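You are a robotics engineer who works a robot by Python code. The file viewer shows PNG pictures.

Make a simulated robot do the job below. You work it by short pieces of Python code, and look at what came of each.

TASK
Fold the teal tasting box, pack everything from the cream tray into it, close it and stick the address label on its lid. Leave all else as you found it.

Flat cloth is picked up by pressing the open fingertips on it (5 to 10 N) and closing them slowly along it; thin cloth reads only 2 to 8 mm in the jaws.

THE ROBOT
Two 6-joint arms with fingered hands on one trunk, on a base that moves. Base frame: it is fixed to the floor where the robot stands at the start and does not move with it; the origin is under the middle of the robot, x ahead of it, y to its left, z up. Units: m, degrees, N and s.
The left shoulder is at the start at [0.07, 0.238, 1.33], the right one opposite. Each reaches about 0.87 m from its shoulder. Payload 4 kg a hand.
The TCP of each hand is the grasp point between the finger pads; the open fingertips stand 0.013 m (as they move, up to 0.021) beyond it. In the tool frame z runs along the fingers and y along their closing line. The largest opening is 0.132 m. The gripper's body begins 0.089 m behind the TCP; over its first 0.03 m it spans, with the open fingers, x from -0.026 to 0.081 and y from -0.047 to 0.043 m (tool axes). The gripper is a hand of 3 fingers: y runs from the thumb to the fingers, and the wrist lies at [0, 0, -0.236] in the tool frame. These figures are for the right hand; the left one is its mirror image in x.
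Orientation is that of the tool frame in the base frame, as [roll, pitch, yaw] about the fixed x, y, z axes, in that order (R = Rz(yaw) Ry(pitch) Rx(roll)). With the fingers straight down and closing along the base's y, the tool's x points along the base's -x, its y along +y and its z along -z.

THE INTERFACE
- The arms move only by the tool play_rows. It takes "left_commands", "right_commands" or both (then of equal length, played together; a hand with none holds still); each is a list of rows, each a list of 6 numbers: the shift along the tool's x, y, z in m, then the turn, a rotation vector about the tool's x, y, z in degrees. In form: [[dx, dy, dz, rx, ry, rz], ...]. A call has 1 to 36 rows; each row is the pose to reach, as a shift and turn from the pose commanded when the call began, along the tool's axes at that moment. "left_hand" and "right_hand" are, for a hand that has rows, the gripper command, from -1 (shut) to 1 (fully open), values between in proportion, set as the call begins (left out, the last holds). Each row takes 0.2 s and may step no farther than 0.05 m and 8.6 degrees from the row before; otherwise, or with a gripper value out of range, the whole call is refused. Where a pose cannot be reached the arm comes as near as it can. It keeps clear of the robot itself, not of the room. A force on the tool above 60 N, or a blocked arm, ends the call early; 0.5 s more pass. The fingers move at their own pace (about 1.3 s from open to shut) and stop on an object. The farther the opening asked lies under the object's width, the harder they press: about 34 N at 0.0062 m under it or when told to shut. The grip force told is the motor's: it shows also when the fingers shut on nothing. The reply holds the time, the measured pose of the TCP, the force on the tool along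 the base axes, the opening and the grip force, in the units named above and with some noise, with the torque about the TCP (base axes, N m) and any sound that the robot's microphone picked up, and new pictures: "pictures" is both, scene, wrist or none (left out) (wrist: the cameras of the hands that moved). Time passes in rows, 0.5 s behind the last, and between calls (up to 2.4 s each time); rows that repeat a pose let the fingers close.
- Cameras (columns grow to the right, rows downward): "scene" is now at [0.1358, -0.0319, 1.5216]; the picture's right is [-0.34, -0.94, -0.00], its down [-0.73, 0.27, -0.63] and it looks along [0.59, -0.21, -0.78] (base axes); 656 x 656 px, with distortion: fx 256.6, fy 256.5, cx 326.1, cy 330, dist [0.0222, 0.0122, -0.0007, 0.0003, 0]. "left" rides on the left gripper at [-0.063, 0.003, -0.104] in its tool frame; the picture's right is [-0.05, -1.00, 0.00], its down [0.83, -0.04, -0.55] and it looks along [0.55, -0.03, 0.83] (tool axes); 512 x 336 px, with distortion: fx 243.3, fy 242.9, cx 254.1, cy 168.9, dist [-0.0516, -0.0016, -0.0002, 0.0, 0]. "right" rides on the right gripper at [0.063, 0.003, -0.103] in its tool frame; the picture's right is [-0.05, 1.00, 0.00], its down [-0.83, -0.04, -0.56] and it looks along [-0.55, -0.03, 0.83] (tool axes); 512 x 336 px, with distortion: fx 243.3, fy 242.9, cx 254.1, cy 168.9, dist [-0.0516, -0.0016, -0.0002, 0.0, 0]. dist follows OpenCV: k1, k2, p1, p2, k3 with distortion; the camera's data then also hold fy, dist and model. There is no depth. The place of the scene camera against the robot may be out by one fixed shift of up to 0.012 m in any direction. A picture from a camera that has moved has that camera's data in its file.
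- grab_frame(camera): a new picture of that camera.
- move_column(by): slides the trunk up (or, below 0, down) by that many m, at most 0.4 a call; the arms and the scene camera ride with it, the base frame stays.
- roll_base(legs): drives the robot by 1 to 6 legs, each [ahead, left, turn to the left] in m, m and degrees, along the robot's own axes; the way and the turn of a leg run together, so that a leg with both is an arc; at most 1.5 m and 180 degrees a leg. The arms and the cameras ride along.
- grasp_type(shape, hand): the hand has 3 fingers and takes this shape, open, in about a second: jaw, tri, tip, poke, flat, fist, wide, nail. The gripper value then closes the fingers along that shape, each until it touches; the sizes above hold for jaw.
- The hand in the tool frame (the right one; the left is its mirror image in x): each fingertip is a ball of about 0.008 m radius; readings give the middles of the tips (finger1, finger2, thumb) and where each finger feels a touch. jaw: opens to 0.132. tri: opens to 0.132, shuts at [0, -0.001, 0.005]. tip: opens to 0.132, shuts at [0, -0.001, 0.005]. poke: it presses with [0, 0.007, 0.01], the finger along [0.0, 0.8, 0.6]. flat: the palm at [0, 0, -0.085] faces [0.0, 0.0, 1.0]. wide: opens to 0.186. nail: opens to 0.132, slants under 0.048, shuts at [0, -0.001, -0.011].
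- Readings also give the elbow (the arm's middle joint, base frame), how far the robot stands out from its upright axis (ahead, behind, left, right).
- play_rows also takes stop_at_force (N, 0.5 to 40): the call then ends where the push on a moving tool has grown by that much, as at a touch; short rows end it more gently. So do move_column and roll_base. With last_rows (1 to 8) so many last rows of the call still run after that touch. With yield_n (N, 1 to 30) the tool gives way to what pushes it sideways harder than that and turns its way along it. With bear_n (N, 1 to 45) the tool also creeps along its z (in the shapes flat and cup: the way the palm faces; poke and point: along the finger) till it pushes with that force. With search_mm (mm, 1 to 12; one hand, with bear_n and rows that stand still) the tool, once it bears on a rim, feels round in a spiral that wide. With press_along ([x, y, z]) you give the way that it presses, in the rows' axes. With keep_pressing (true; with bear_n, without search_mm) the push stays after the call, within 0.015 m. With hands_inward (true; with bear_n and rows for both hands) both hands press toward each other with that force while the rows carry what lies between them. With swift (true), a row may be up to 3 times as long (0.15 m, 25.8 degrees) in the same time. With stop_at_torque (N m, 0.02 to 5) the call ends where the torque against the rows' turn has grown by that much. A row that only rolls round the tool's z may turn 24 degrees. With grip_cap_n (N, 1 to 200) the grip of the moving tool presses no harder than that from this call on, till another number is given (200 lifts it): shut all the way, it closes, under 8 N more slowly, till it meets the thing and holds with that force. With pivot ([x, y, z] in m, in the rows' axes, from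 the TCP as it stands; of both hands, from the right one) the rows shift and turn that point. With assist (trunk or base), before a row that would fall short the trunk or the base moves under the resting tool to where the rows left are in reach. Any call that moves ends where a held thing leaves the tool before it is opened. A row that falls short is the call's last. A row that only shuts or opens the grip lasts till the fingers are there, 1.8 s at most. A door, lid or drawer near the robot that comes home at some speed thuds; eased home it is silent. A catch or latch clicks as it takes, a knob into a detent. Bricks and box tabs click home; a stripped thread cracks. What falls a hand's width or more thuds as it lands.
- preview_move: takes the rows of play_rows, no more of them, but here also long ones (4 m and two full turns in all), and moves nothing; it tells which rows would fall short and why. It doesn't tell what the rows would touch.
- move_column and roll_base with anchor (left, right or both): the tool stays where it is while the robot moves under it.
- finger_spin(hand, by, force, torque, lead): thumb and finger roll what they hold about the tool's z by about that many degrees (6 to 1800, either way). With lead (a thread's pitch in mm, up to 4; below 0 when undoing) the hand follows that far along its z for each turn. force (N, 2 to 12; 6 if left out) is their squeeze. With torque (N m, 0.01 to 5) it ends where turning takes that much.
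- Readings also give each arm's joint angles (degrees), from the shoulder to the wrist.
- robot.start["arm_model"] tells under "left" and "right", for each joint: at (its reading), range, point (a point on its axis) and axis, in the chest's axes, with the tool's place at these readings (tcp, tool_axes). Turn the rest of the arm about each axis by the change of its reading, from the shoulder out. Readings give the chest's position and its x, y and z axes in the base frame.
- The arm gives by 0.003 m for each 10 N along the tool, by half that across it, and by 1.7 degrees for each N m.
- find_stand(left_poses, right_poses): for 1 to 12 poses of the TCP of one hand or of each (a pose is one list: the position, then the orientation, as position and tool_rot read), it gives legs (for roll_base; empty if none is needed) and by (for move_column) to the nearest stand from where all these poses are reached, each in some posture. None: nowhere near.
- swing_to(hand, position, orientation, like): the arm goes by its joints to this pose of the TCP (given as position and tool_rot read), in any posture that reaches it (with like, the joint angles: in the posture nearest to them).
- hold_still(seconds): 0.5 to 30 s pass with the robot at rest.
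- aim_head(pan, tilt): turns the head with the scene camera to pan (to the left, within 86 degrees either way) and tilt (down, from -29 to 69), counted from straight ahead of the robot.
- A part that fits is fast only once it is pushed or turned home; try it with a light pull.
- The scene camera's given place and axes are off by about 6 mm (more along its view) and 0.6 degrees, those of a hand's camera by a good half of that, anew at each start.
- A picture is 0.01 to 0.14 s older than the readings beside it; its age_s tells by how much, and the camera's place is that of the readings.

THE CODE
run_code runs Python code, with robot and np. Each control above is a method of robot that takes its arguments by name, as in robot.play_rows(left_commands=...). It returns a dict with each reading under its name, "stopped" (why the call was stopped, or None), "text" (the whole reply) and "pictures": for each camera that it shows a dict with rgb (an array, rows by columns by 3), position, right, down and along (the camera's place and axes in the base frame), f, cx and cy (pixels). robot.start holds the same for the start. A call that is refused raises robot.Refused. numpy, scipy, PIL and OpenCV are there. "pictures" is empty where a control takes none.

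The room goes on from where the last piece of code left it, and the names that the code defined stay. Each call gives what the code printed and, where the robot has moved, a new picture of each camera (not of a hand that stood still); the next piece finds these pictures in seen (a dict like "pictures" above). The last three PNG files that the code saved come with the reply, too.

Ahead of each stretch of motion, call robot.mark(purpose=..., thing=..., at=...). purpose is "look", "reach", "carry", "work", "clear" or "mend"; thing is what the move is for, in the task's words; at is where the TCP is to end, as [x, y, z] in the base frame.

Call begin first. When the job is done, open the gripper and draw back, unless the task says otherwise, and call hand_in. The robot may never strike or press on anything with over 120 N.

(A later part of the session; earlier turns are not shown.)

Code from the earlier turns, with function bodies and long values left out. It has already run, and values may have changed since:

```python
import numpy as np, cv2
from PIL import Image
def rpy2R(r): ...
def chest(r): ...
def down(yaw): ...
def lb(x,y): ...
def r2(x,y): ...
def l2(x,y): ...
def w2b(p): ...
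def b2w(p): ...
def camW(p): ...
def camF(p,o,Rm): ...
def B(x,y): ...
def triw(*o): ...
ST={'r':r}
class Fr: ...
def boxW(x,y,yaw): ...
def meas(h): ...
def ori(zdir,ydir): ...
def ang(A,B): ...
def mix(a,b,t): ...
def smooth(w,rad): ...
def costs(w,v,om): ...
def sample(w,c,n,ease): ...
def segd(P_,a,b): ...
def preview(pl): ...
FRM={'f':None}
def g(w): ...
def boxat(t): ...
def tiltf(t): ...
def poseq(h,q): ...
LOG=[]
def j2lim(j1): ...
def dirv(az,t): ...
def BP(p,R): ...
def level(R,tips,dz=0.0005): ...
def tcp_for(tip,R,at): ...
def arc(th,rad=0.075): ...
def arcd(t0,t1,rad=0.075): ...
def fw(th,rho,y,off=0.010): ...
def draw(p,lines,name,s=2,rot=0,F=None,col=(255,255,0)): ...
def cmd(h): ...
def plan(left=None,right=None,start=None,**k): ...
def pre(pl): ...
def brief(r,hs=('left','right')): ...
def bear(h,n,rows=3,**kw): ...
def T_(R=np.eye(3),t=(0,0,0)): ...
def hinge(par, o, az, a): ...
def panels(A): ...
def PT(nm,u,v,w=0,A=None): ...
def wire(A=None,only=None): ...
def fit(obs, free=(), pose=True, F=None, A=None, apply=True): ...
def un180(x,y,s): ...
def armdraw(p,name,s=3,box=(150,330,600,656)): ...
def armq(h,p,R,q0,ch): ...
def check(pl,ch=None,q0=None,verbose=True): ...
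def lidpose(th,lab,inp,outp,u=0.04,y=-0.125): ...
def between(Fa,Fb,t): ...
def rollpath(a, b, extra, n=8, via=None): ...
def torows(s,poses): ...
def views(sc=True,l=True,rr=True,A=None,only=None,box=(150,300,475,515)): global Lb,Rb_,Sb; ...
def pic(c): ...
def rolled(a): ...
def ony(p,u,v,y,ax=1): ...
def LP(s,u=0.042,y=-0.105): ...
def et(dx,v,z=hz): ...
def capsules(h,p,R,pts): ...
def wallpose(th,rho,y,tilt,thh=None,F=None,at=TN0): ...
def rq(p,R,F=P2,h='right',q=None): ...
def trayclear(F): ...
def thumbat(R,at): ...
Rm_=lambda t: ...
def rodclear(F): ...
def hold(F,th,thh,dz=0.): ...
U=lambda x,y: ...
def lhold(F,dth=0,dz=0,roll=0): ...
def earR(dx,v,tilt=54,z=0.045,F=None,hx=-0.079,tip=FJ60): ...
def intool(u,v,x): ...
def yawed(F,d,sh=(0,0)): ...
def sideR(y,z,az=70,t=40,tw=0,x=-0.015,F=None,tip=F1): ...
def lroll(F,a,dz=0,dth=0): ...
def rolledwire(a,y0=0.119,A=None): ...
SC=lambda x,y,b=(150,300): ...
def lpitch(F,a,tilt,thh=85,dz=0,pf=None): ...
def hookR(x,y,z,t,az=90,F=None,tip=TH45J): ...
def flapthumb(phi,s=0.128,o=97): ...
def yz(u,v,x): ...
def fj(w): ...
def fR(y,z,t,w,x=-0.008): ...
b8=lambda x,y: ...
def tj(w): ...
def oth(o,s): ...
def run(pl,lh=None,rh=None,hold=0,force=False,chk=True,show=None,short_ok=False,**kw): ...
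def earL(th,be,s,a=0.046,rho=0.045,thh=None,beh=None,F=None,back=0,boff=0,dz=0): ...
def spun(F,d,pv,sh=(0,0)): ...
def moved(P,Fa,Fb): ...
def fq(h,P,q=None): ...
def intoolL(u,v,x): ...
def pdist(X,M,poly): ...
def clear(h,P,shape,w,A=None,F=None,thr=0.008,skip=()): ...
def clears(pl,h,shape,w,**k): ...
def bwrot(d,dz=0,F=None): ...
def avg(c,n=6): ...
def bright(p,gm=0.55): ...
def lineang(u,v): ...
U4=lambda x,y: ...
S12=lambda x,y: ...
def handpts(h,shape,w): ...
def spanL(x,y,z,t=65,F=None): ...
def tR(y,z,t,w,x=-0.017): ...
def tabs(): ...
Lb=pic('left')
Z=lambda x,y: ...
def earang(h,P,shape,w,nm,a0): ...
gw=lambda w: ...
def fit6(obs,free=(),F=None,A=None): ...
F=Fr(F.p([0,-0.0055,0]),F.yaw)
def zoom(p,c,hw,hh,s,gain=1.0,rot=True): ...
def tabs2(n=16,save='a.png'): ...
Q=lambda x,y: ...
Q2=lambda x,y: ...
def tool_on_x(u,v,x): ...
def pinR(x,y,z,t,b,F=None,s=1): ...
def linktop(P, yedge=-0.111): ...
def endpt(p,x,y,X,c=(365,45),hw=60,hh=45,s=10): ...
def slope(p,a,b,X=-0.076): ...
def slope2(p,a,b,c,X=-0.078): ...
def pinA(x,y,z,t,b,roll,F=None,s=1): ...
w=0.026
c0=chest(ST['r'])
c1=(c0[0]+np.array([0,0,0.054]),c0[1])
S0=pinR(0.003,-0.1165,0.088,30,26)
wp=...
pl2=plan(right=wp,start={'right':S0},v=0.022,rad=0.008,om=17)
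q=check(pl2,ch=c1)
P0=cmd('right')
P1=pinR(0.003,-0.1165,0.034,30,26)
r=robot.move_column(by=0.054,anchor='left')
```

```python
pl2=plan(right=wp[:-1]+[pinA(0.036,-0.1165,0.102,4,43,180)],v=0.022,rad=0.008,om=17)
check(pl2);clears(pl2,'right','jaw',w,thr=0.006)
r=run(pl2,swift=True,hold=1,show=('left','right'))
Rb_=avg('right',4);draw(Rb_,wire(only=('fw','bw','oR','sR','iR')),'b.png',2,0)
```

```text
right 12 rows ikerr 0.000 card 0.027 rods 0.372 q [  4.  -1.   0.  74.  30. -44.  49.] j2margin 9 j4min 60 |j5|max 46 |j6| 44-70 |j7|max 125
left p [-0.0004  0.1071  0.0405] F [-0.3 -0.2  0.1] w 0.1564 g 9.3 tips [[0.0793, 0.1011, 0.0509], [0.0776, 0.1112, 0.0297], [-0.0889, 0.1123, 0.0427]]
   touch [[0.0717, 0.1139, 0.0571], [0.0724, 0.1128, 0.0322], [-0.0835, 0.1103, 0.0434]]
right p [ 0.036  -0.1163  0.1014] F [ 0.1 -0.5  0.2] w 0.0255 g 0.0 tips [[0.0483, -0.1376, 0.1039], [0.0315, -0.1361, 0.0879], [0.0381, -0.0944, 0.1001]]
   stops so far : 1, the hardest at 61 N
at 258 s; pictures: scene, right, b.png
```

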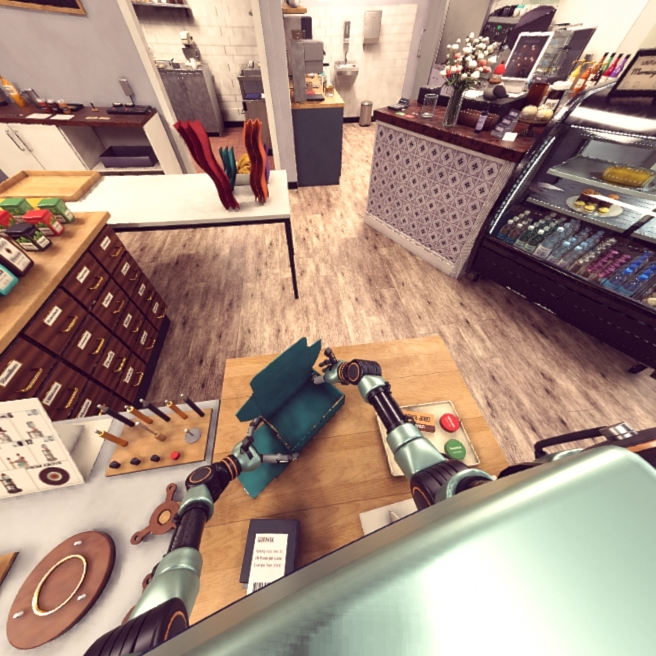

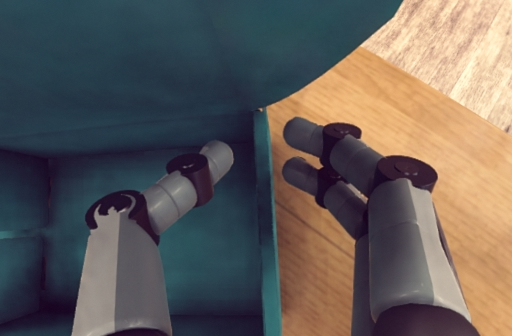

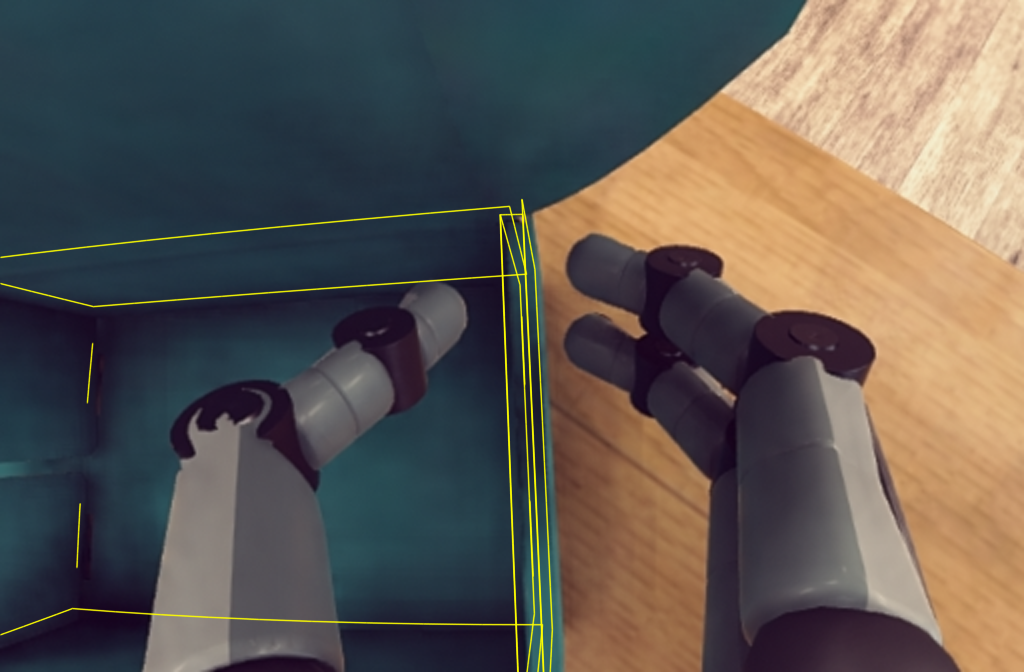

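```python
Pd=pinA(0.036,-0.1165,0.05,3,54,180)
pl=plan(right=[Pd],v=0.02);check(pl)
robot.mark(purpose='work',thing='tabs of the right inner wall',at=Pd[0].tolist())
r=run(pl,show=('right',))
assert np.linalg.norm(r['right_force'])<4
P1=pinA(0.036,-0.1165,0.046,3,54,180)
r=run({'right':[mix(Pd,P1,u) for u in(0.3,0.6,1,1,1,1)]},rh=-1,grip_cap_n=7,show=('left','right'),force=True)
tabs2(8)
```

```text
right 4 rows ikerr 0.000 card 0.026 rods 0.372 q [  7.   1.   0.  54.  68. -25.  11.] j2margin 9 j4min 54 |j5|max 68 |j6| 25-40 |j7|max 45
right p [ 0.0351 -0.1156  0.0492] F [0.7 0.6 0.4] w 0.0255 g 0.3 tips [[0.0465, -0.137, 0.0544], [0.033, -0.1357, 0.0355], [0.0376, -0.0938, 0.0479]]
   stops so far : 1, the hardest at 61 N
left p [-0.0005  0.1074  0.0405] Fmean [-0.34  0.64  0.19] w 0.1564 g 9.1 tips [[0.0792, 0.1013, 0.0509], [0.0775, 0.1115, 0.0297], [-0.089, 0.1126, 0.0427]]
   touch [[0.072, 0.1147, 0.0569], [0.0725, 0.1142, 0.0317], [-0.0825, 0.1114, 0.0433]]
right p [ 0.035  -0.1165  0.0456] Fmean [-0.16 -1.14  0.66] w 0.0059 g 7.1 tips [[0.0462, -0.1279, 0.0519], [0.0324, -0.1279, 0.0316], [0.0385, -0.1053, 0.0435]]
   touch [[0.0455, -0.1214, 0.0514], [0.0315, -0.122, 0.0327], [0.0379, -0.1126, 0.0435]]
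   stops so far : 1, the hardest at 61 N
228 R [ 8 11 16 14  8  8  9  9  9 10  9 10 10 11 11]  G [2 2 5 3 1 1 1 2 2 3 3 4 5 6 7]
286 R [12 12 12 11 21 47 40 19 16 17 17 17 17 18 19]  G [12 11 10  8 15 34 27 12 13 17 20 22 25 31 37]
294 R [ 12  12  13  13  14  46 103  47  17  17  17  18  17  17  18]  G [13 11 11 11 11 36 84 36 14 17 20 23 25 27 32]
302 R [13 13 13 13 13 31 74 57 20 15 16 15 17 17 18]  G [14 12 12 12 11 25 59 42 13 11 14 15 19 22 27]
306 R [12 13 13 13 13 13 11  8  8 13 15 15 16 16 17]  G [11 11 11 11 11  9  6  3  4  8 11 13 15 18 22]
315 R [13 12 13 13 14 12 11 12 12 13 13 14 15 16 16]  G [12 11 11 11 10  8  7  7  7  7  8  9 11 14 15]
at 261 s; pictures: scene, right, a.png
```

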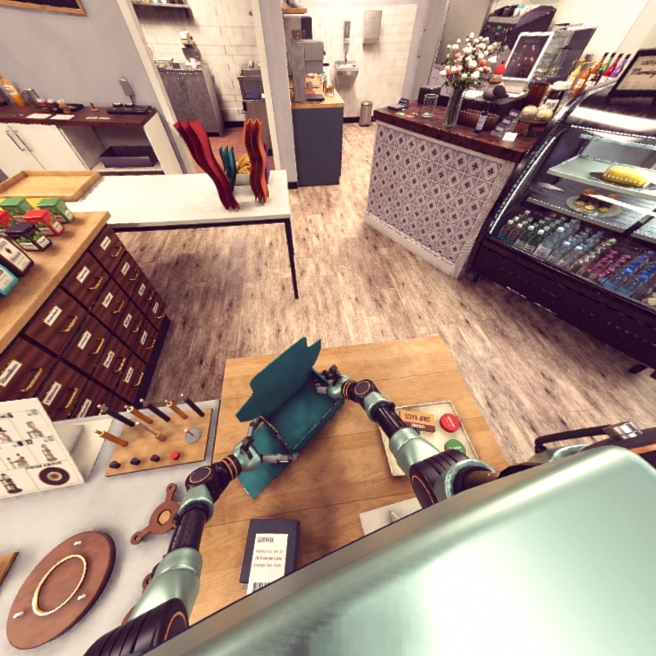

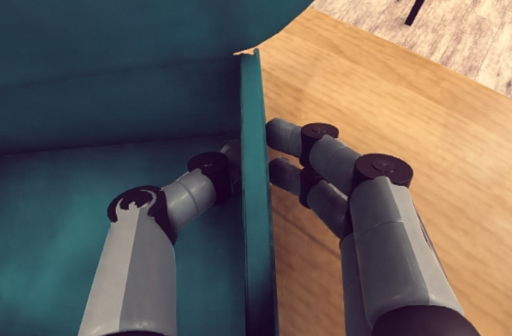

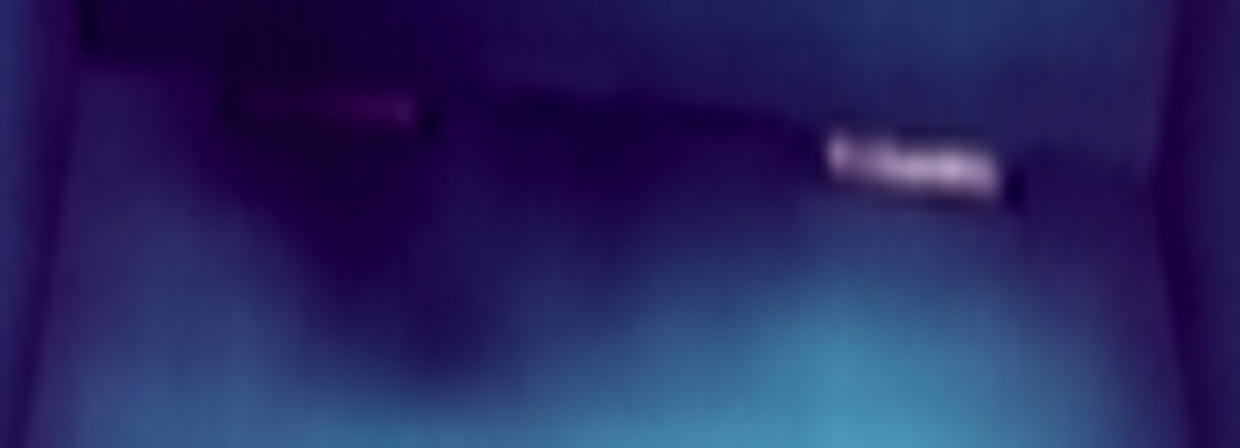

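```python
P0=cmd('right')
pl={'right':[(P0[0]+np.array([0,0,-s]),P0[1]) for s in(0.004,0.008,0.012,0.016,0.019,0.021,0.021,0.021)]}
check(pl)
r=run(pl,stop_at_force=32,show=('left','right'),force=True)
def where(r,h='right'):
    F=FRM['f'];f=np.array(r.get(h+'_mean force',r[h+'_force']))@F.R;t=np.array(r[h+'_ft_torque'])@F.R;p=F.inv(np.array(r[h+'_position']))
    print('torque',t.round(2),'centre of push x %.3f y %.3f'%(p[0]-t[1]/f[2],p[1]+t[0]/f[2]),'z_tool',(F.R.T@rpy2R(r[h+'_tool_rot']))[:,2].round(3))
where(r);tabs2(8)
```

```text
right 8 rows ikerr 0.000 card 0.035 rods 0.372 q [ 12.   0.   0.  42.  83. -24.  -6.] j2margin 10 j4min 42 |j5|max 83 |j6| 24-25 |j7|max 6
STOPPED: stopped in row 6 (right hand): the force on the tool changed by as much as was asked; the commanded pose now l
left p [0.0016 0.1064 0.0393] F [ 1.2 -1.4 -0.5] w 0.1558 g 9.3 tips [[0.0821, 0.1019, 0.0498], [0.082, 0.1106, 0.0283], [-0.0863, 0.1102, 0.0415]]
   touch [[0.0744, 0.1121, 0.0555], [0.074, 0.1124, 0.0303], [-0.0791, 0.1087, 0.0422]]
right p [ 0.0396 -0.1203  0.0349] F [-0.9  1.7 10.7] w 0.0051 g 6.7 tips [[0.0511, -0.1295, 0.04], [0.0359, -0.1303, 0.0221], [0.0422, -0.1072, 0.0329]]
   touch [[0.0502, -0.1241, 0.0404], [0.036, -0.1221, 0.0218], [0.0421, -0.1142, 0.0326]]
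   stops so far : 1, the hardest at 61 N
torque [0.09 0.72 0.17] centre of push x -0.028 y -0.112 z_tool [ 0.785  0.032 -0.619]
228 R [ 8  8 12 15  9  7  8  8  8  8  8  8  9  9 10]  G [1 1 2 3 1 1 1 1 2 2 2 3 3 4 5]
286 R [11 11 11 11 13 41 89 39 13 14 14 14 14 15 17]  G [12 11 10 10 10 32 72 29 10 12 14 17 19 23 30]
294 R [12 11 11 11 12 29 68 47 18 15 16 16 16 16 17]  G [13 12 11 11 11 23 52 33 12 13 17 19 21 24 29]
302 R [12 11 11 12 11 12 32 64 30 14 14 15 15 16 17]  G [13 11 10 10  8  8 22 48 21 10 12 14 17 20 24]
306 R [12 12 11 12 12 12 10  8  8 11 14 15 15 16 16]  G [13 12 10 11 10  9  7  4  4  6 10 12 14 17 20]
315 R [12 11 12 12 12 13 11 11 11 12 12 14 14 15 16]  G [11 10 10  9 10  9  7  7  7  8  8  9 11 13 15]
at 263 s; pictures: scene, right, a.png
```

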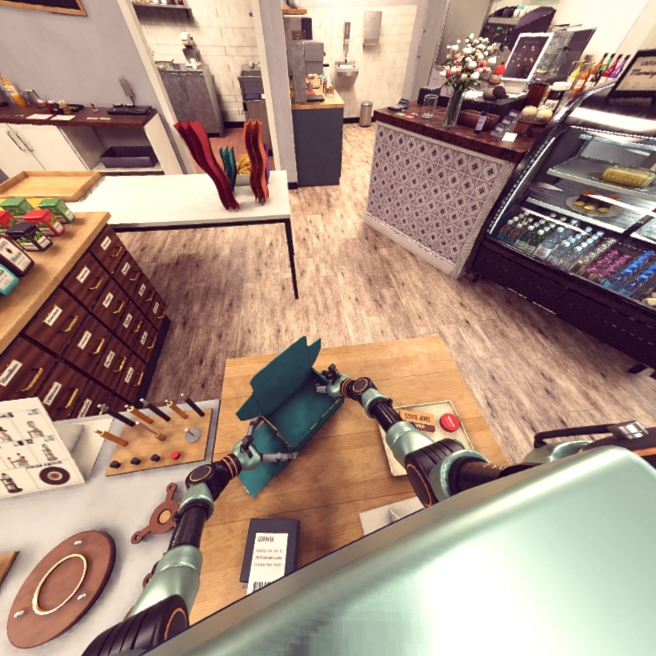

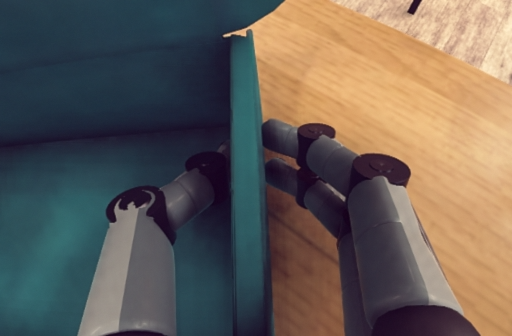

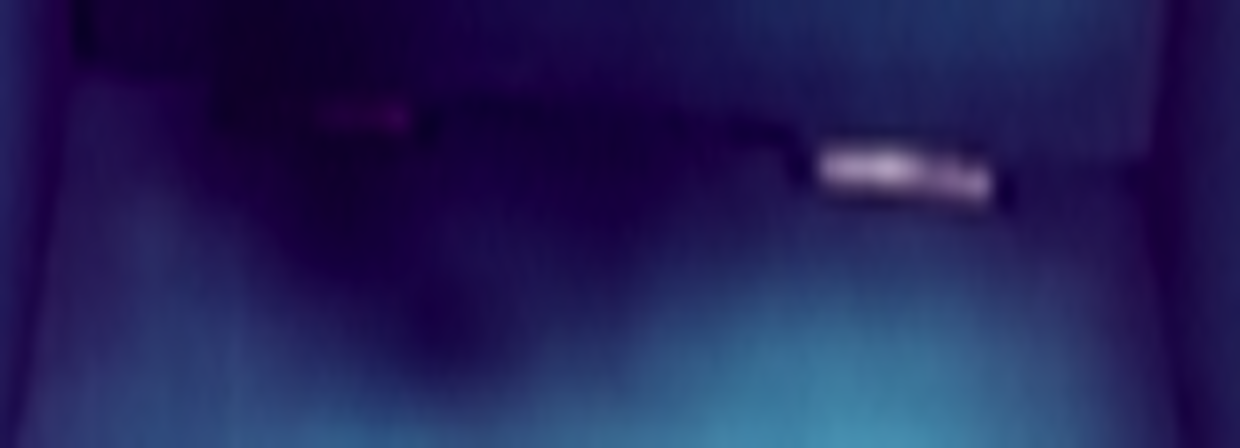

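```python
P0=cmd('right');print(F.inv(P0[0]))
pl={'right':[(P0[0]+np.array([0,0,-s]),P0[1]) for s in(0.003,0.006,0.008,0.0095,0.0095,0.0095)]}
r=run(pl,show=('left','right'),force=True)
where(r);tabs2(8)
Rb_=avg('right',8);zoom(Rb_,(240,40),30,22,14,1.5,rot=False).save('b.png')
```

```text
[ 0.0381 -0.1195  0.0342]
left p [0.0008 0.107  0.0414] Fmean [ 5.   -3.85 -1.16] w 0.1556 g 8.8 tips [[0.0813, 0.1024, 0.052], [0.0812, 0.1111, 0.0305], [-0.086, 0.1111, 0.0428]]
   touch [[0.0743, 0.1126, 0.0576], [0.0749, 0.1131, 0.0321], [-0.0797, 0.1082, 0.043]]
right p [ 0.0405 -0.1218  0.0331] Fmean [-10.88   5.02  35.57] w 0.0053 g 6.7 tips [[0.0509, -0.1296, 0.0396], [0.0368, -0.1291, 0.0203], [0.0442, -0.1073, 0.0298]]
   touch [[0.0502, -0.1228, 0.039], [0.037, -0.1239, 0.0203], [0.0442, -0.1133, 0.0309]]
   stops so far : 1, the hardest at 61 N
torque [0.15 2.25 0.3 ] centre of push x -0.023 y -0.118 z_tool [ 0.781  0.038 -0.623]
228 R [ 8  8  8  9 12 20 14  9  9  9  9  9  8  8  8]  G [2 1 1 2 3 7 4 2 2 2 2 2 2 2 2]
286 R [11 12 12 12 12 12 19 49 72 33 18 19 19 18 17]  G [14 14 14 14 14 13 18 43 61 27 17 22 25 26 27]
294 R [12 13 13 13 13 13 13 21 44 35 20 19 18 17 17]  G [16 17 16 16 15 13 12 17 33 26 16 19 22 23 26]
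302 R [13 12 12 12 13 13 13 13 14 13  9 12 15 15 16]  G [18 16 16 14 14 13 12 11 10  7  5  8 12 14 17]
306 R [13 12 12 12 12 13 14 13 11 12 12 12 13 14 15]  G [18 17 16 16 15 14 13 11  8  7  7  8 10 12 15]
315 R [13 12 12 13 13 13 13 13 11 11 12 13 13 13 13]  G [14 13 12 12 11 11 10  9  7  7  7  8  8  8  9]
at 264 s; pictures: scene, a.png, b.png
```

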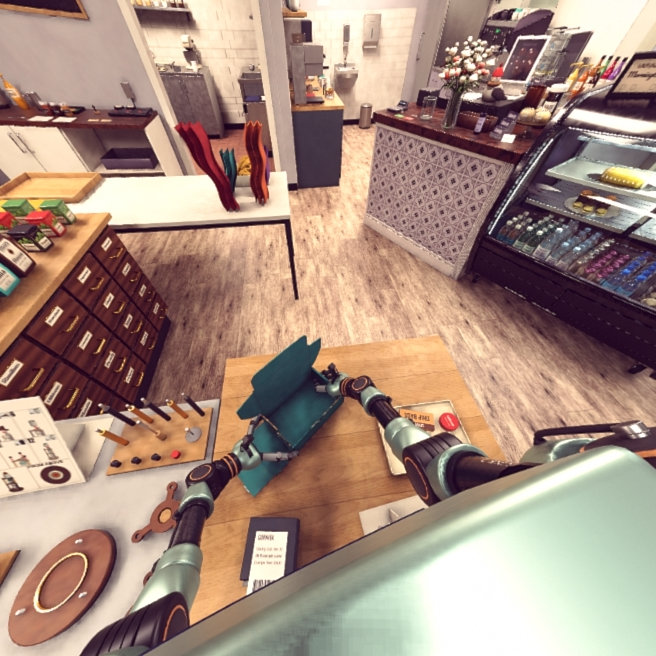

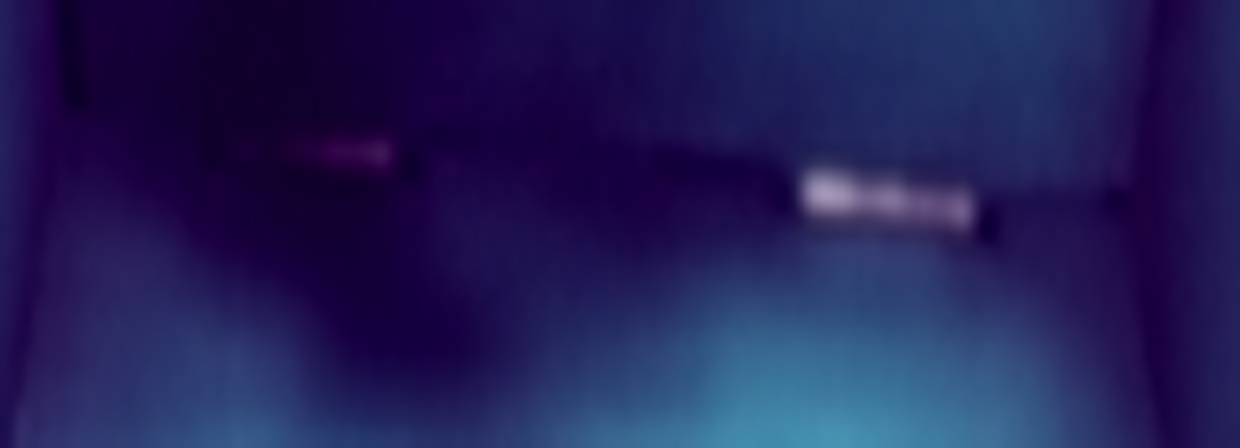

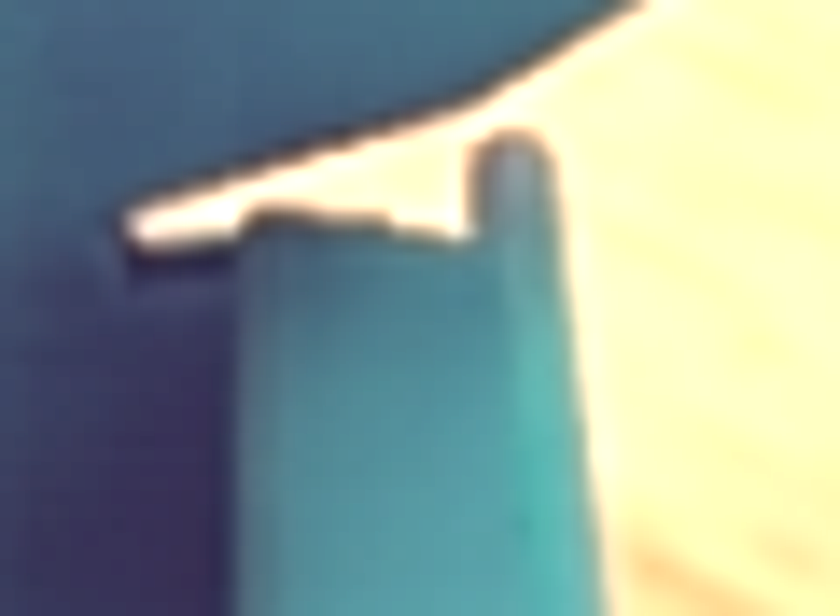

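```python
P0=cmd('right');P1=(P0[0]+np.array([0,0,0.0135]),P0[1]);PL=cmd('left')
robot.mark(purpose='mend',thing='front and back walls of the tasting box',at=PL[0].tolist())
r=run({'right':[mix(P0,P1,u) for u in(0.4,0.8,1,1,1)],'left':[PL]*5},lh=gw(0.162),show=('left','right'),force=True)
where(r)
Rb_=avg('right',8);zoom(Rb_,(240,44),30,22,14,1.5,rot=False).save('b.png')
La=avg('left',4);draw(La,wire(only=('fw','bw','base')),'c.png',2,180)
tabs2(8)
```

```text
left p [0.0046 0.1042 0.0383] Fmean [-0.09  0.14 -0.05] w 0.164 g 6.5 tips [[0.0889, 0.1009, 0.0498], [0.0877, 0.1097, 0.0274], [-0.0861, 0.11, 0.0414]]
right p [ 0.0376 -0.1185  0.0367] Fmean [ 0.01 -0.08  0.3 ] w 0.0047 g 7.1 tips [[0.0492, -0.128, 0.0427], [0.0343, -0.128, 0.0239], [0.0416, -0.1058, 0.0342]]
   touch [[0.0483, -0.1213, 0.0424], [0.0353, -0.1216, 0.0235], [0.0411, -0.1118, 0.0356]]
   stops so far : 1, the hardest at 61 N
torque [0.03 0.15 0.05] centre of push x -0.450 y -0.033 z_tool [ 0.793  0.035 -0.608]
228 R [16 11  9  9  9  9  9  9  8  8  9  9  9 10 10]  G [5 3 2 3 3 3 2 2 2 2 3 3 4 5 7]
286 R [11 11 11 11 32 76 45 15 13 13 14 14 14 15 16]  G [11 10  9  8 24 58 31  9  9 11 12 14 17 21 27]
294 R [12 12 12 12 12 39 92 48 16 17 17 16 15 15 15]  G [12 11 10 10  9 30 73 35 11 15 18 18 20 21 24]
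302 R [12 12 12 13 12 13 34 72 36 15 16 18 17 17 17]  G [13 12 10 10  9  8 23 55 26 11 16 20 21 23 25]
306 R [12 12 12 12 12 12 13 15 10 10 15 17 16 16 16]  G [12 11 11 10  9  9  8  9  5  6 12 16 17 18 21]
315 R [12 12 12 12 12 12 13 12 12 12 12 13 14 14 16]  G [13 12 11 10 10  9  9  8  7  8  8  9 10 11 13]
at 267 s; pictures: scene, right, left, b.png, c.png, a.png
```

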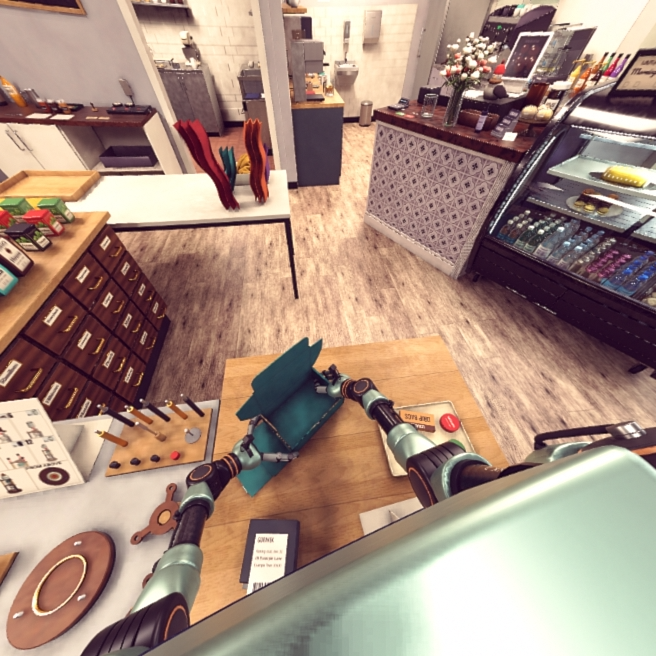

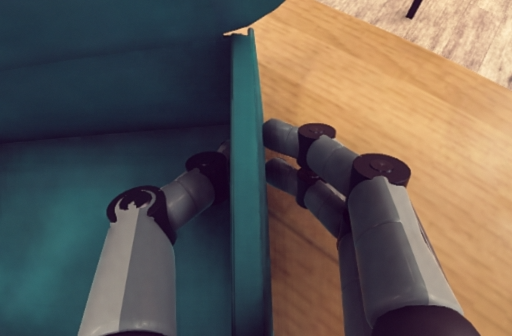

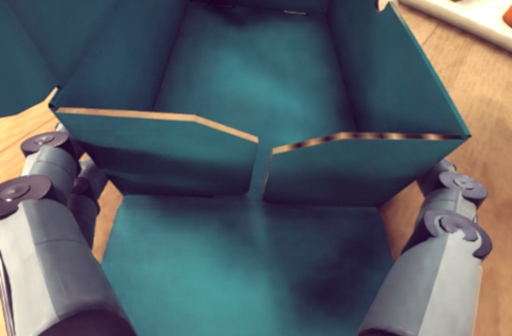

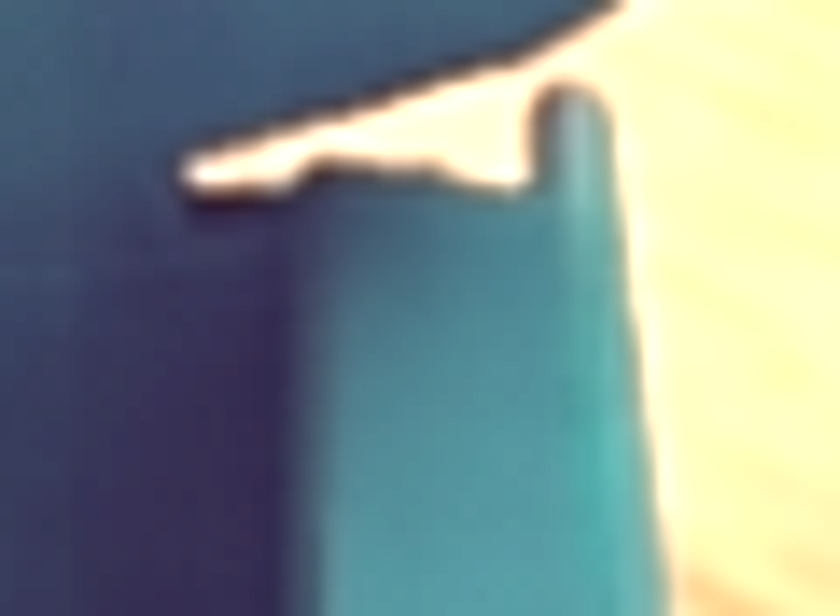

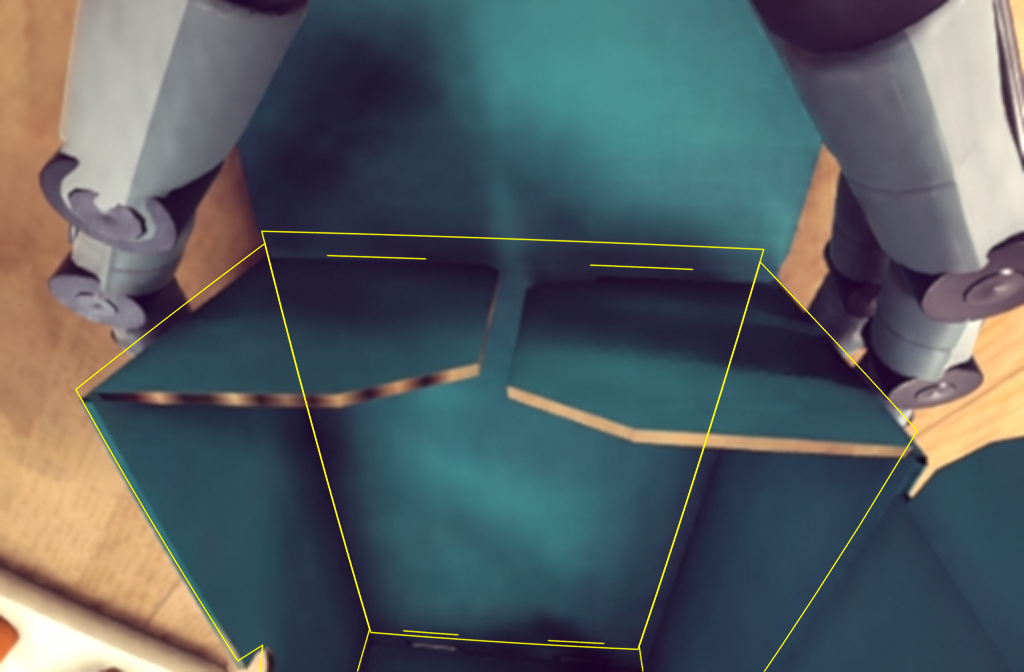

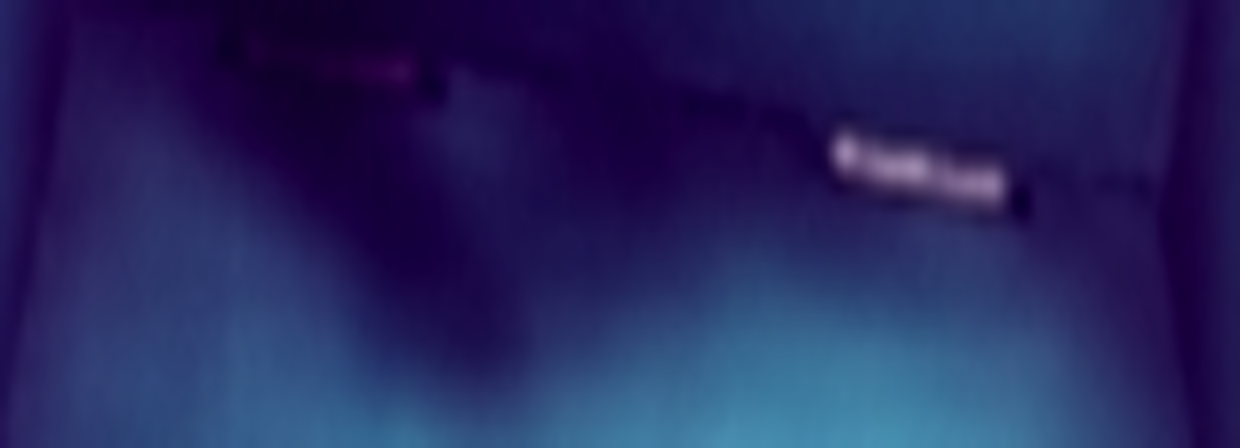

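```python
P0=cmd('right');dd=F.R@np.array([-0.3,0.1,-1.0])
pl={'right':[(P0[0]+dd*s,P0[1]) for s in(0.004,0.008,0.011,0.013,0.0145,0.0145,0.0145)]}
robot.mark(purpose='work',thing='tabs of the right inner wall',at=pl['right'][-1][0].tolist())
r=run(pl,show=('left','right'),force=True)
where(r);tabs2(8)
Rb_=avg('right',8);zoom(Rb_,(240,44),30,22,14,1.5,rot=False).save('b.png')
```

```text
STOPPED: stopped in row 1 (left hand): the held thing left the tool; the commanded pose is now the measured one
left p [0.0049 0.1044 0.0381] F [-0.7 -0.2  0. ] w 0.1595 g 0.1 tips [[0.0952, 0.1037, 0.0503], [0.0933, 0.1129, 0.0289], [-0.0857, 0.1086, 0.0408]]
right p [ 0.0377 -0.1187  0.0364] F [ 0.2 -0.5  0.1] w 0.0046 g 7.0 tips [[0.0492, -0.1281, 0.0424], [0.0343, -0.1282, 0.0236], [0.0416, -0.1059, 0.0339]]
   touch [[0.0483, -0.1224, 0.0419], [0.0341, -0.1224, 0.023], [0.0406, -0.1127, 0.0338]]
   stops so far : 1, the hardest at 61 N
torque [-0.03  0.06  0.01] centre of push x -0.606 y -0.443 z_tool [ 0.792  0.033 -0.61 ]
228 R [15 10  8  9  8  8  8  7  8  8  9  9  9 10 11]  G [4 2 1 1 1 2 2 1 2 2 3 4 5 7 8]
286 R [11 11 11 11 34 83 42 14 15 15 15 15 15 16 17]  G [11  9  8  7 25 63 30  9 13 16 17 20 23 28 34]
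294 R [11 11 11 11 12 38 90 43 15 18 18 17 17 16 16]  G [12 10 10 10 10 30 72 33 13 19 22 24 26 27 30]
302 R [11 12 12 12 11 12 31 64 30 14 17 17 17 17 17]  G [13 12 11 11  9  8 21 48 21 10 16 20 22 23 27]
306 R [12 11 12 12 12 12 14 18 12 11 15 15 15 16 16]  G [13 12 11 10  9  9  9 11  7  7 12 15 16 18 21]
315 R [12 12 12 12 12 12 12 12 13 13 13 13 14 15 15]  G [14 12 11 11 10  9  8  8  8  9  9 10 11 12 13]
at 267 s; pictures: scene, left, a.png, b.png
```

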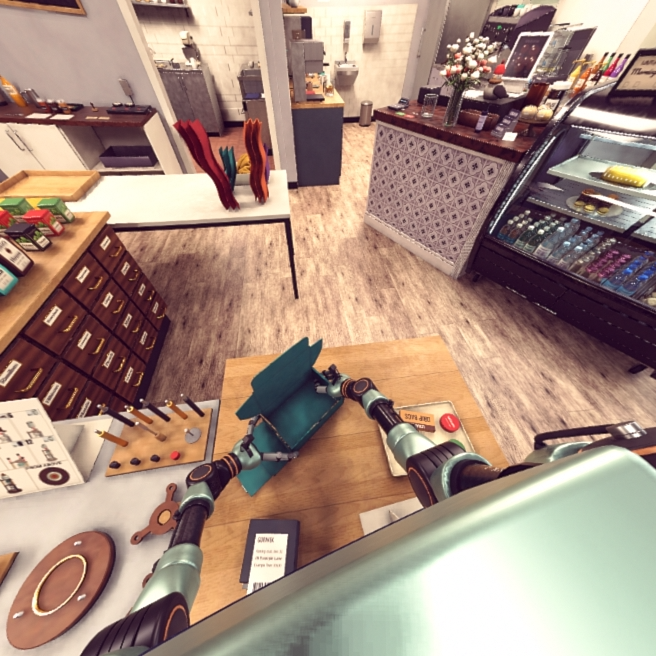

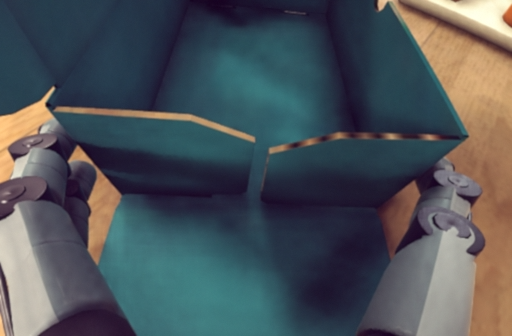

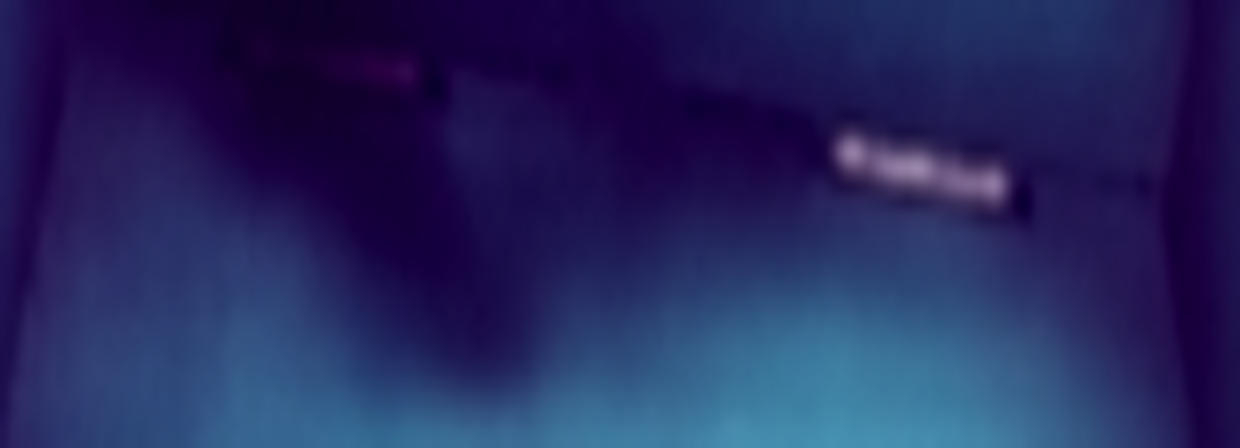

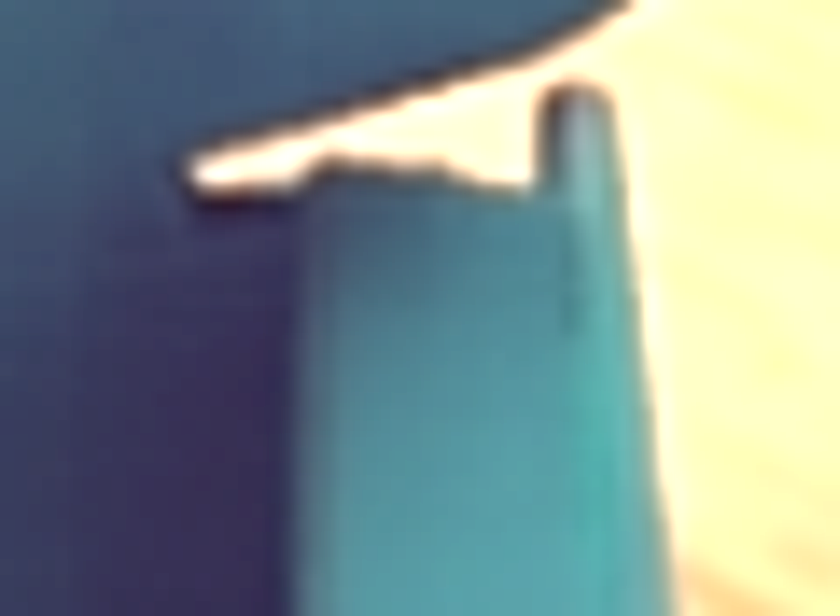

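```python
P0=cmd('right')
pl={'right':[(P0[0]+dd*s,P0[1]) for s in(0.004,0.008,0.011,0.013,0.0145,0.0145,0.0145)]}
r=run(pl,show=('left','right'),force=True)
where(r);tabs2(8)
Rb_=avg('right',8);zoom(Rb_,(240,44),30,22,14,1.5,rot=False).save('b.png')
```

```text
left p [0.002  0.1075 0.041 ] Fmean [ 0.16 -0.34  0.2 ] w 0.16 g 0.1 tips [[0.0909, 0.1059, 0.0534], [0.0904, 0.1161, 0.0322], [-0.0886, 0.1114, 0.0433]]
right p [ 0.0381 -0.1209  0.0324] Fmean [-3.92  3.59 33.76] w 0.0066 g 7.3 tips [[0.0483, -0.129, 0.0384], [0.034, -0.129, 0.02], [0.0412, -0.1068, 0.0301]]
   touch [[0.0484, -0.1238, 0.0383], [0.0335, -0.1219, 0.0199], [0.0411, -0.1137, 0.0303]]
   stops so far : 1, the hardest at 61 N
torque [0.08 2.29 0.12] centre of push x -0.030 y -0.118 z_tool [ 0.78   0.031 -0.625]
228 R [ 8  7  7 10 19 15  8  7  8  8  8  8  8  8  8]  G [2 2 1 3 7 5 2 1 2 2 2 2 2 3 3]
286 R [10 11 10 10 11 11 24 68 83 31 16 17 16 16 15]  G [14 12 11 11 11 11 22 60 72 26 16 21 23 24 25]
294 R [11 11 11 11 11 11 12 25 49 33 18 18 18 16 16]  G [15 14 12 12 11 10 10 19 38 26 16 22 26 26 28]
302 R [11 11 11 11 11 11 11 17 40 52 22 12 14 14 15]  G [16 15 13 13 12 11 10 14 32 40 16  9 13 15 19]
306 R [11 11 11 11 11 11 11 11  9  7  8 10 12 14 14]  G [16 15 13 12 11 10 10  8  6  4  4  6  9 13 15]
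315 R [11 11 11 11 11 11 12 11 10 10 11 11 12 12 12]  G [13 12 11 10 10 10  9  9  7  6  7  7  8  8  8]
at 269 s; pictures: scene, right, left, a.png, b.png
```

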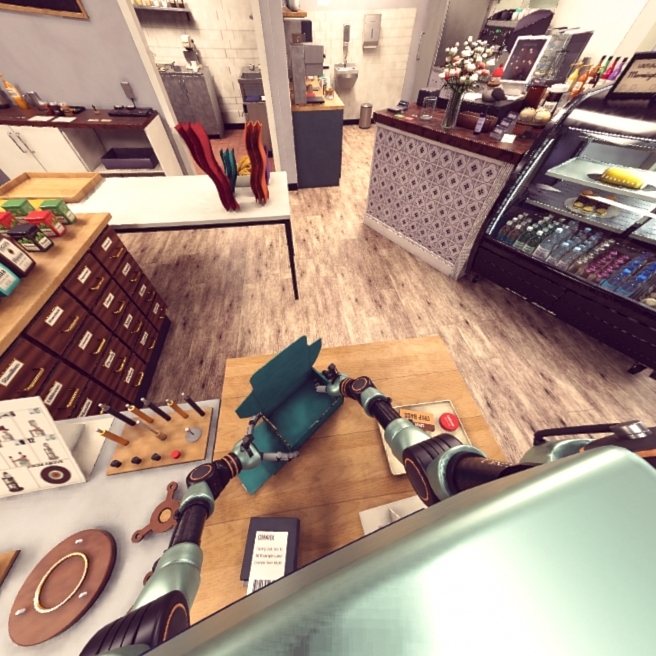

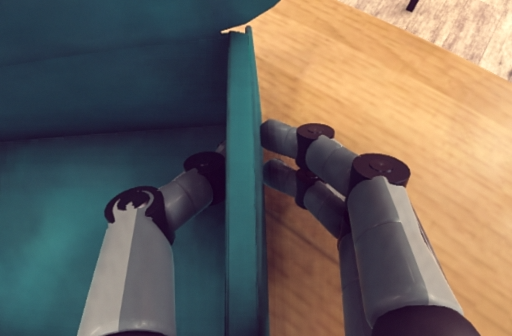

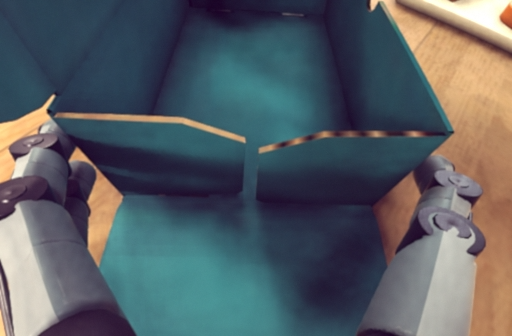

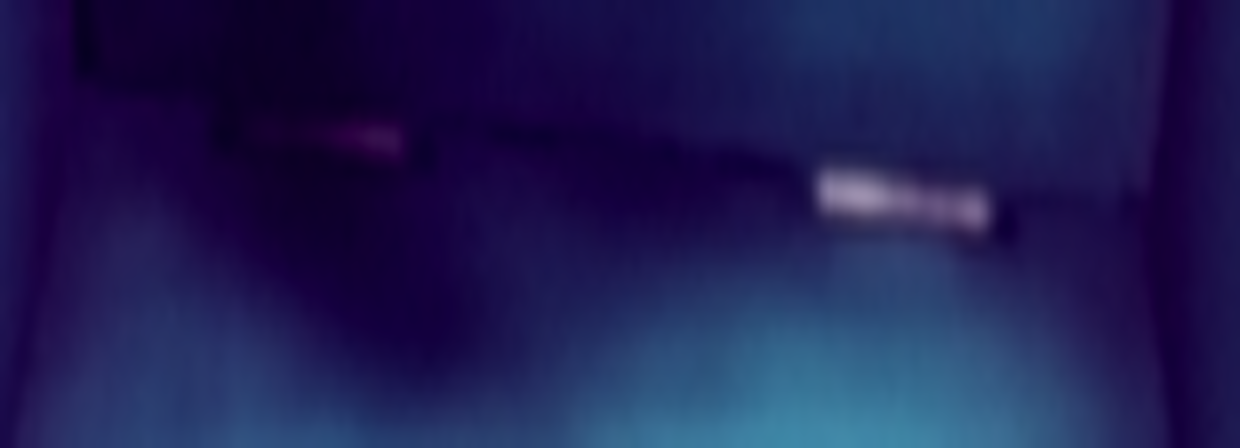

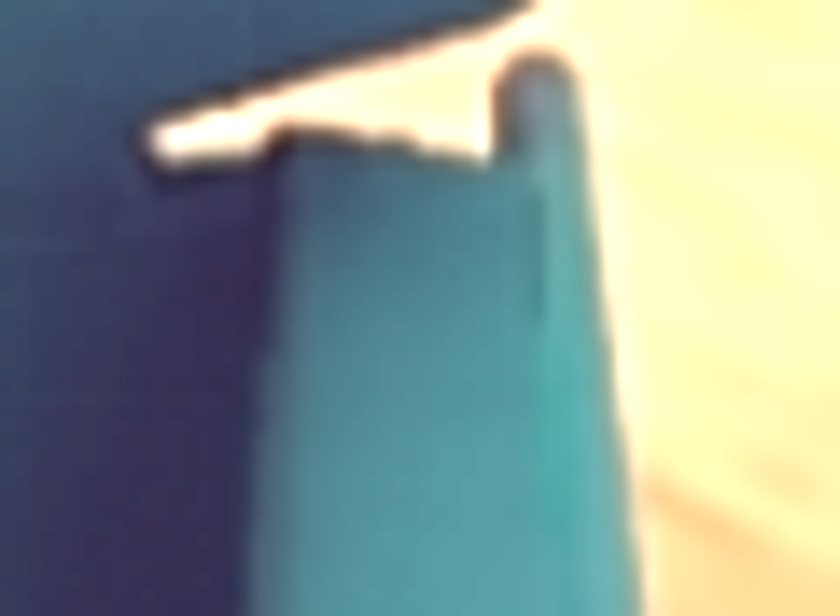

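```python
Lc=avg('left',12)
a=zoom(La,(258,170),26,40,11,1.7,rot=False);b=zoom(Lc,(251,168),26,40,11,1.7,rot=False);c=zoom(Lb,(258,170),26,40,11,1.7,rot=False)
im=Image.new('RGB',(a.width*3+20,a.height));im.paste(c,(0,0));im.paste(a,(a.width+10,0));im.paste(b,(2*a.width+20,0));im.save('a.png')
print(F.inv(Lb['position']),F.inv(La['position']),F.inv(Lc['position']))
```

```text
[0.0042 0.1757 0.1426] [0.008  0.1705 0.1409] [0.0046 0.1735 0.1419]
at 269 s; pictures: a.png
```

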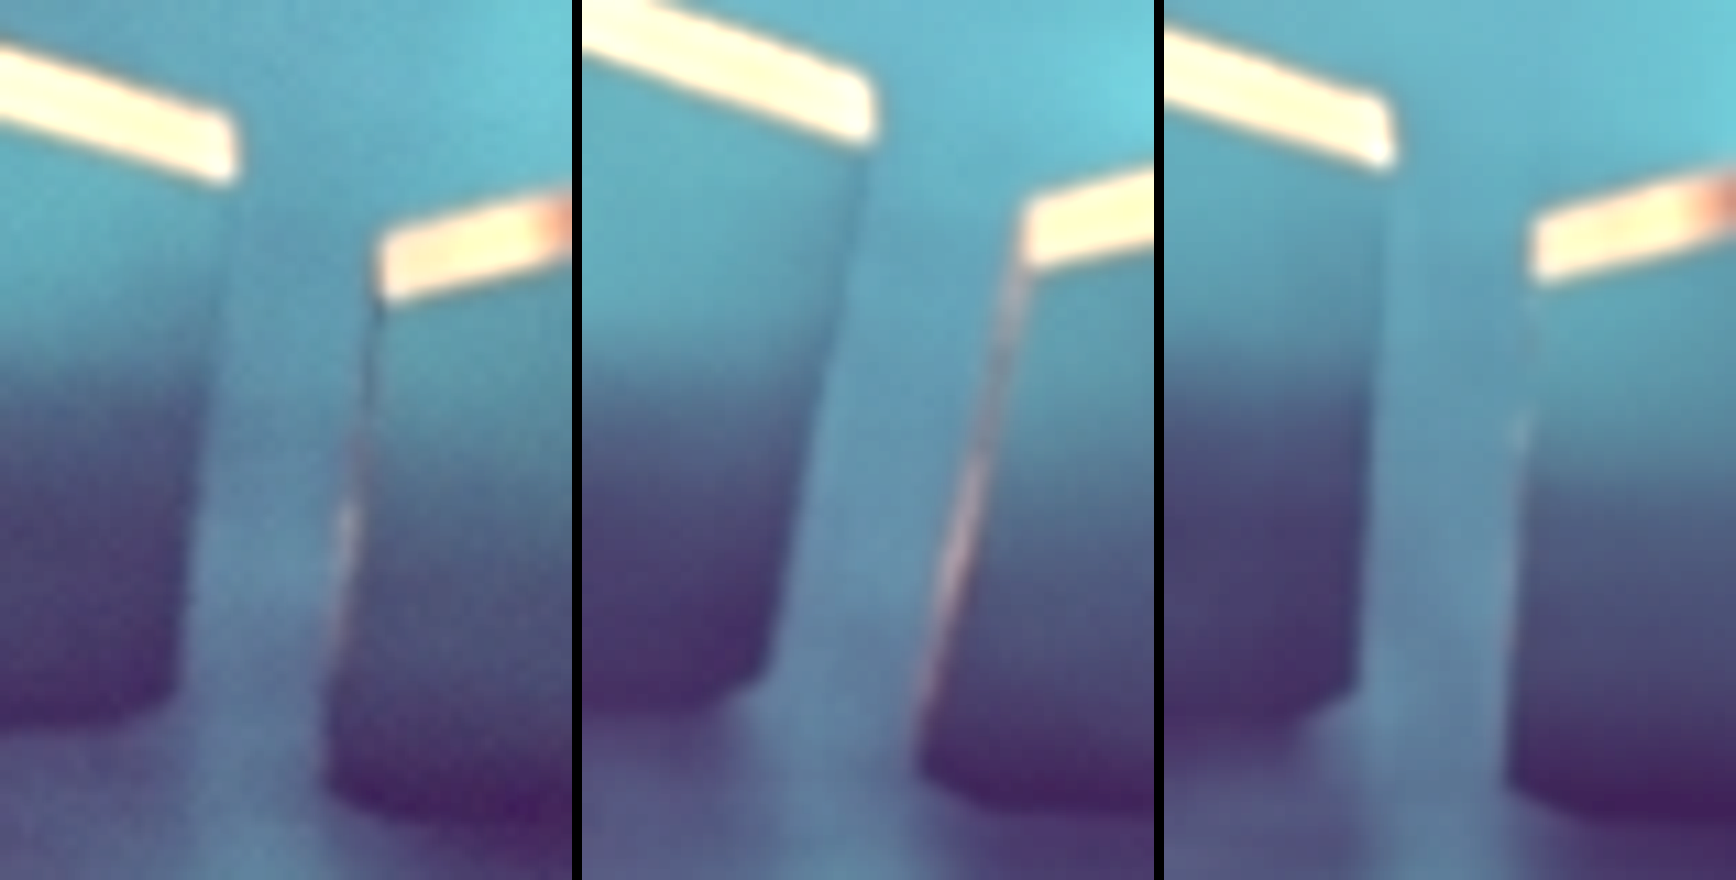

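```python
P0=cmd('right');dd=F.R@np.array([-0.3,0.25,-1.0])
pl={'right':[(P0[0]+dd*s,P0[1]) for s in(0.002,0.004,0.0055,0.007,0.008,0.008,0.008)]}
r=run(pl,show=('left','right'),force=True)
where(r);tabs2(8)
Rb_=avg('right',8);zoom(Rb_,(240,44),30,22,14,1.5,rot=False).save('b.png')
```

```text
left p [0.0048 0.1041 0.0405] Fmean [ 2.18  0.18 -0.01] w 0.1612 g 0.1 tips [[0.0955, 0.1029, 0.0539], [0.0932, 0.1123, 0.0313], [-0.0858, 0.1086, 0.0432]]
   touch [[0.0857, 0.1099, 0.0565], None, None]
right p [ 0.0374 -0.1217  0.0215] Fmean [ 1.81 -6.87 22.02] w 0.0071 g 6.5 tips [[0.0479, -0.1291, 0.0276], [0.0322, -0.1293, 0.0104], [0.0415, -0.1068, 0.0193]]
   touch [[0.0488, -0.1223, 0.0283], [0.037, -0.1246, 0.0029], [0.0408, -0.1126, 0.0198]]
   stops so far : 1, the hardest at 61 N
torque [0.53 0.94 0.82] centre of push x -0.005 y -0.098 z_tool [ 0.784  0.057 -0.618]
228 R [ 9  7  7 10 15 10  8 10  9  9  8  8  9  9 11]  G [2 1 0 1 3 2 2 3 3 3 3 3 3 4 6]
286 R [13 13 13 12 12 13 13 14 15 14 10 14 17 17 17]  G [18 17 15 15 15 15 14 13 12 10  7 12 18 21 25]
294 R [13 12 12 13 13 13 13 14 36 93 75 23 18 20 19]  G [19 17 16 16 16 16 15 14 33 83 64 20 20 27 30]
302 R [13 13 13 14 14 14 15 14 14 34 77 41 16 23 24]  G [20 19 18 18 18 17 17 15 13 28 63 33 14 28 36]
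306 R [13 13 13 14 14 14 15 14 14 26 65 68 25 20 22]  G [19 19 18 18 18 18 17 15 14 23 54 55 21 23 31]
315 R [14 13 13 14 14 14 14 13 13 13 11 11 12 13 14]  G [21 19 19 18 17 16 15 13 13 11  8  7  8  9 11]
at 271 s; pictures: scene, right, left, a.png, b.png
```

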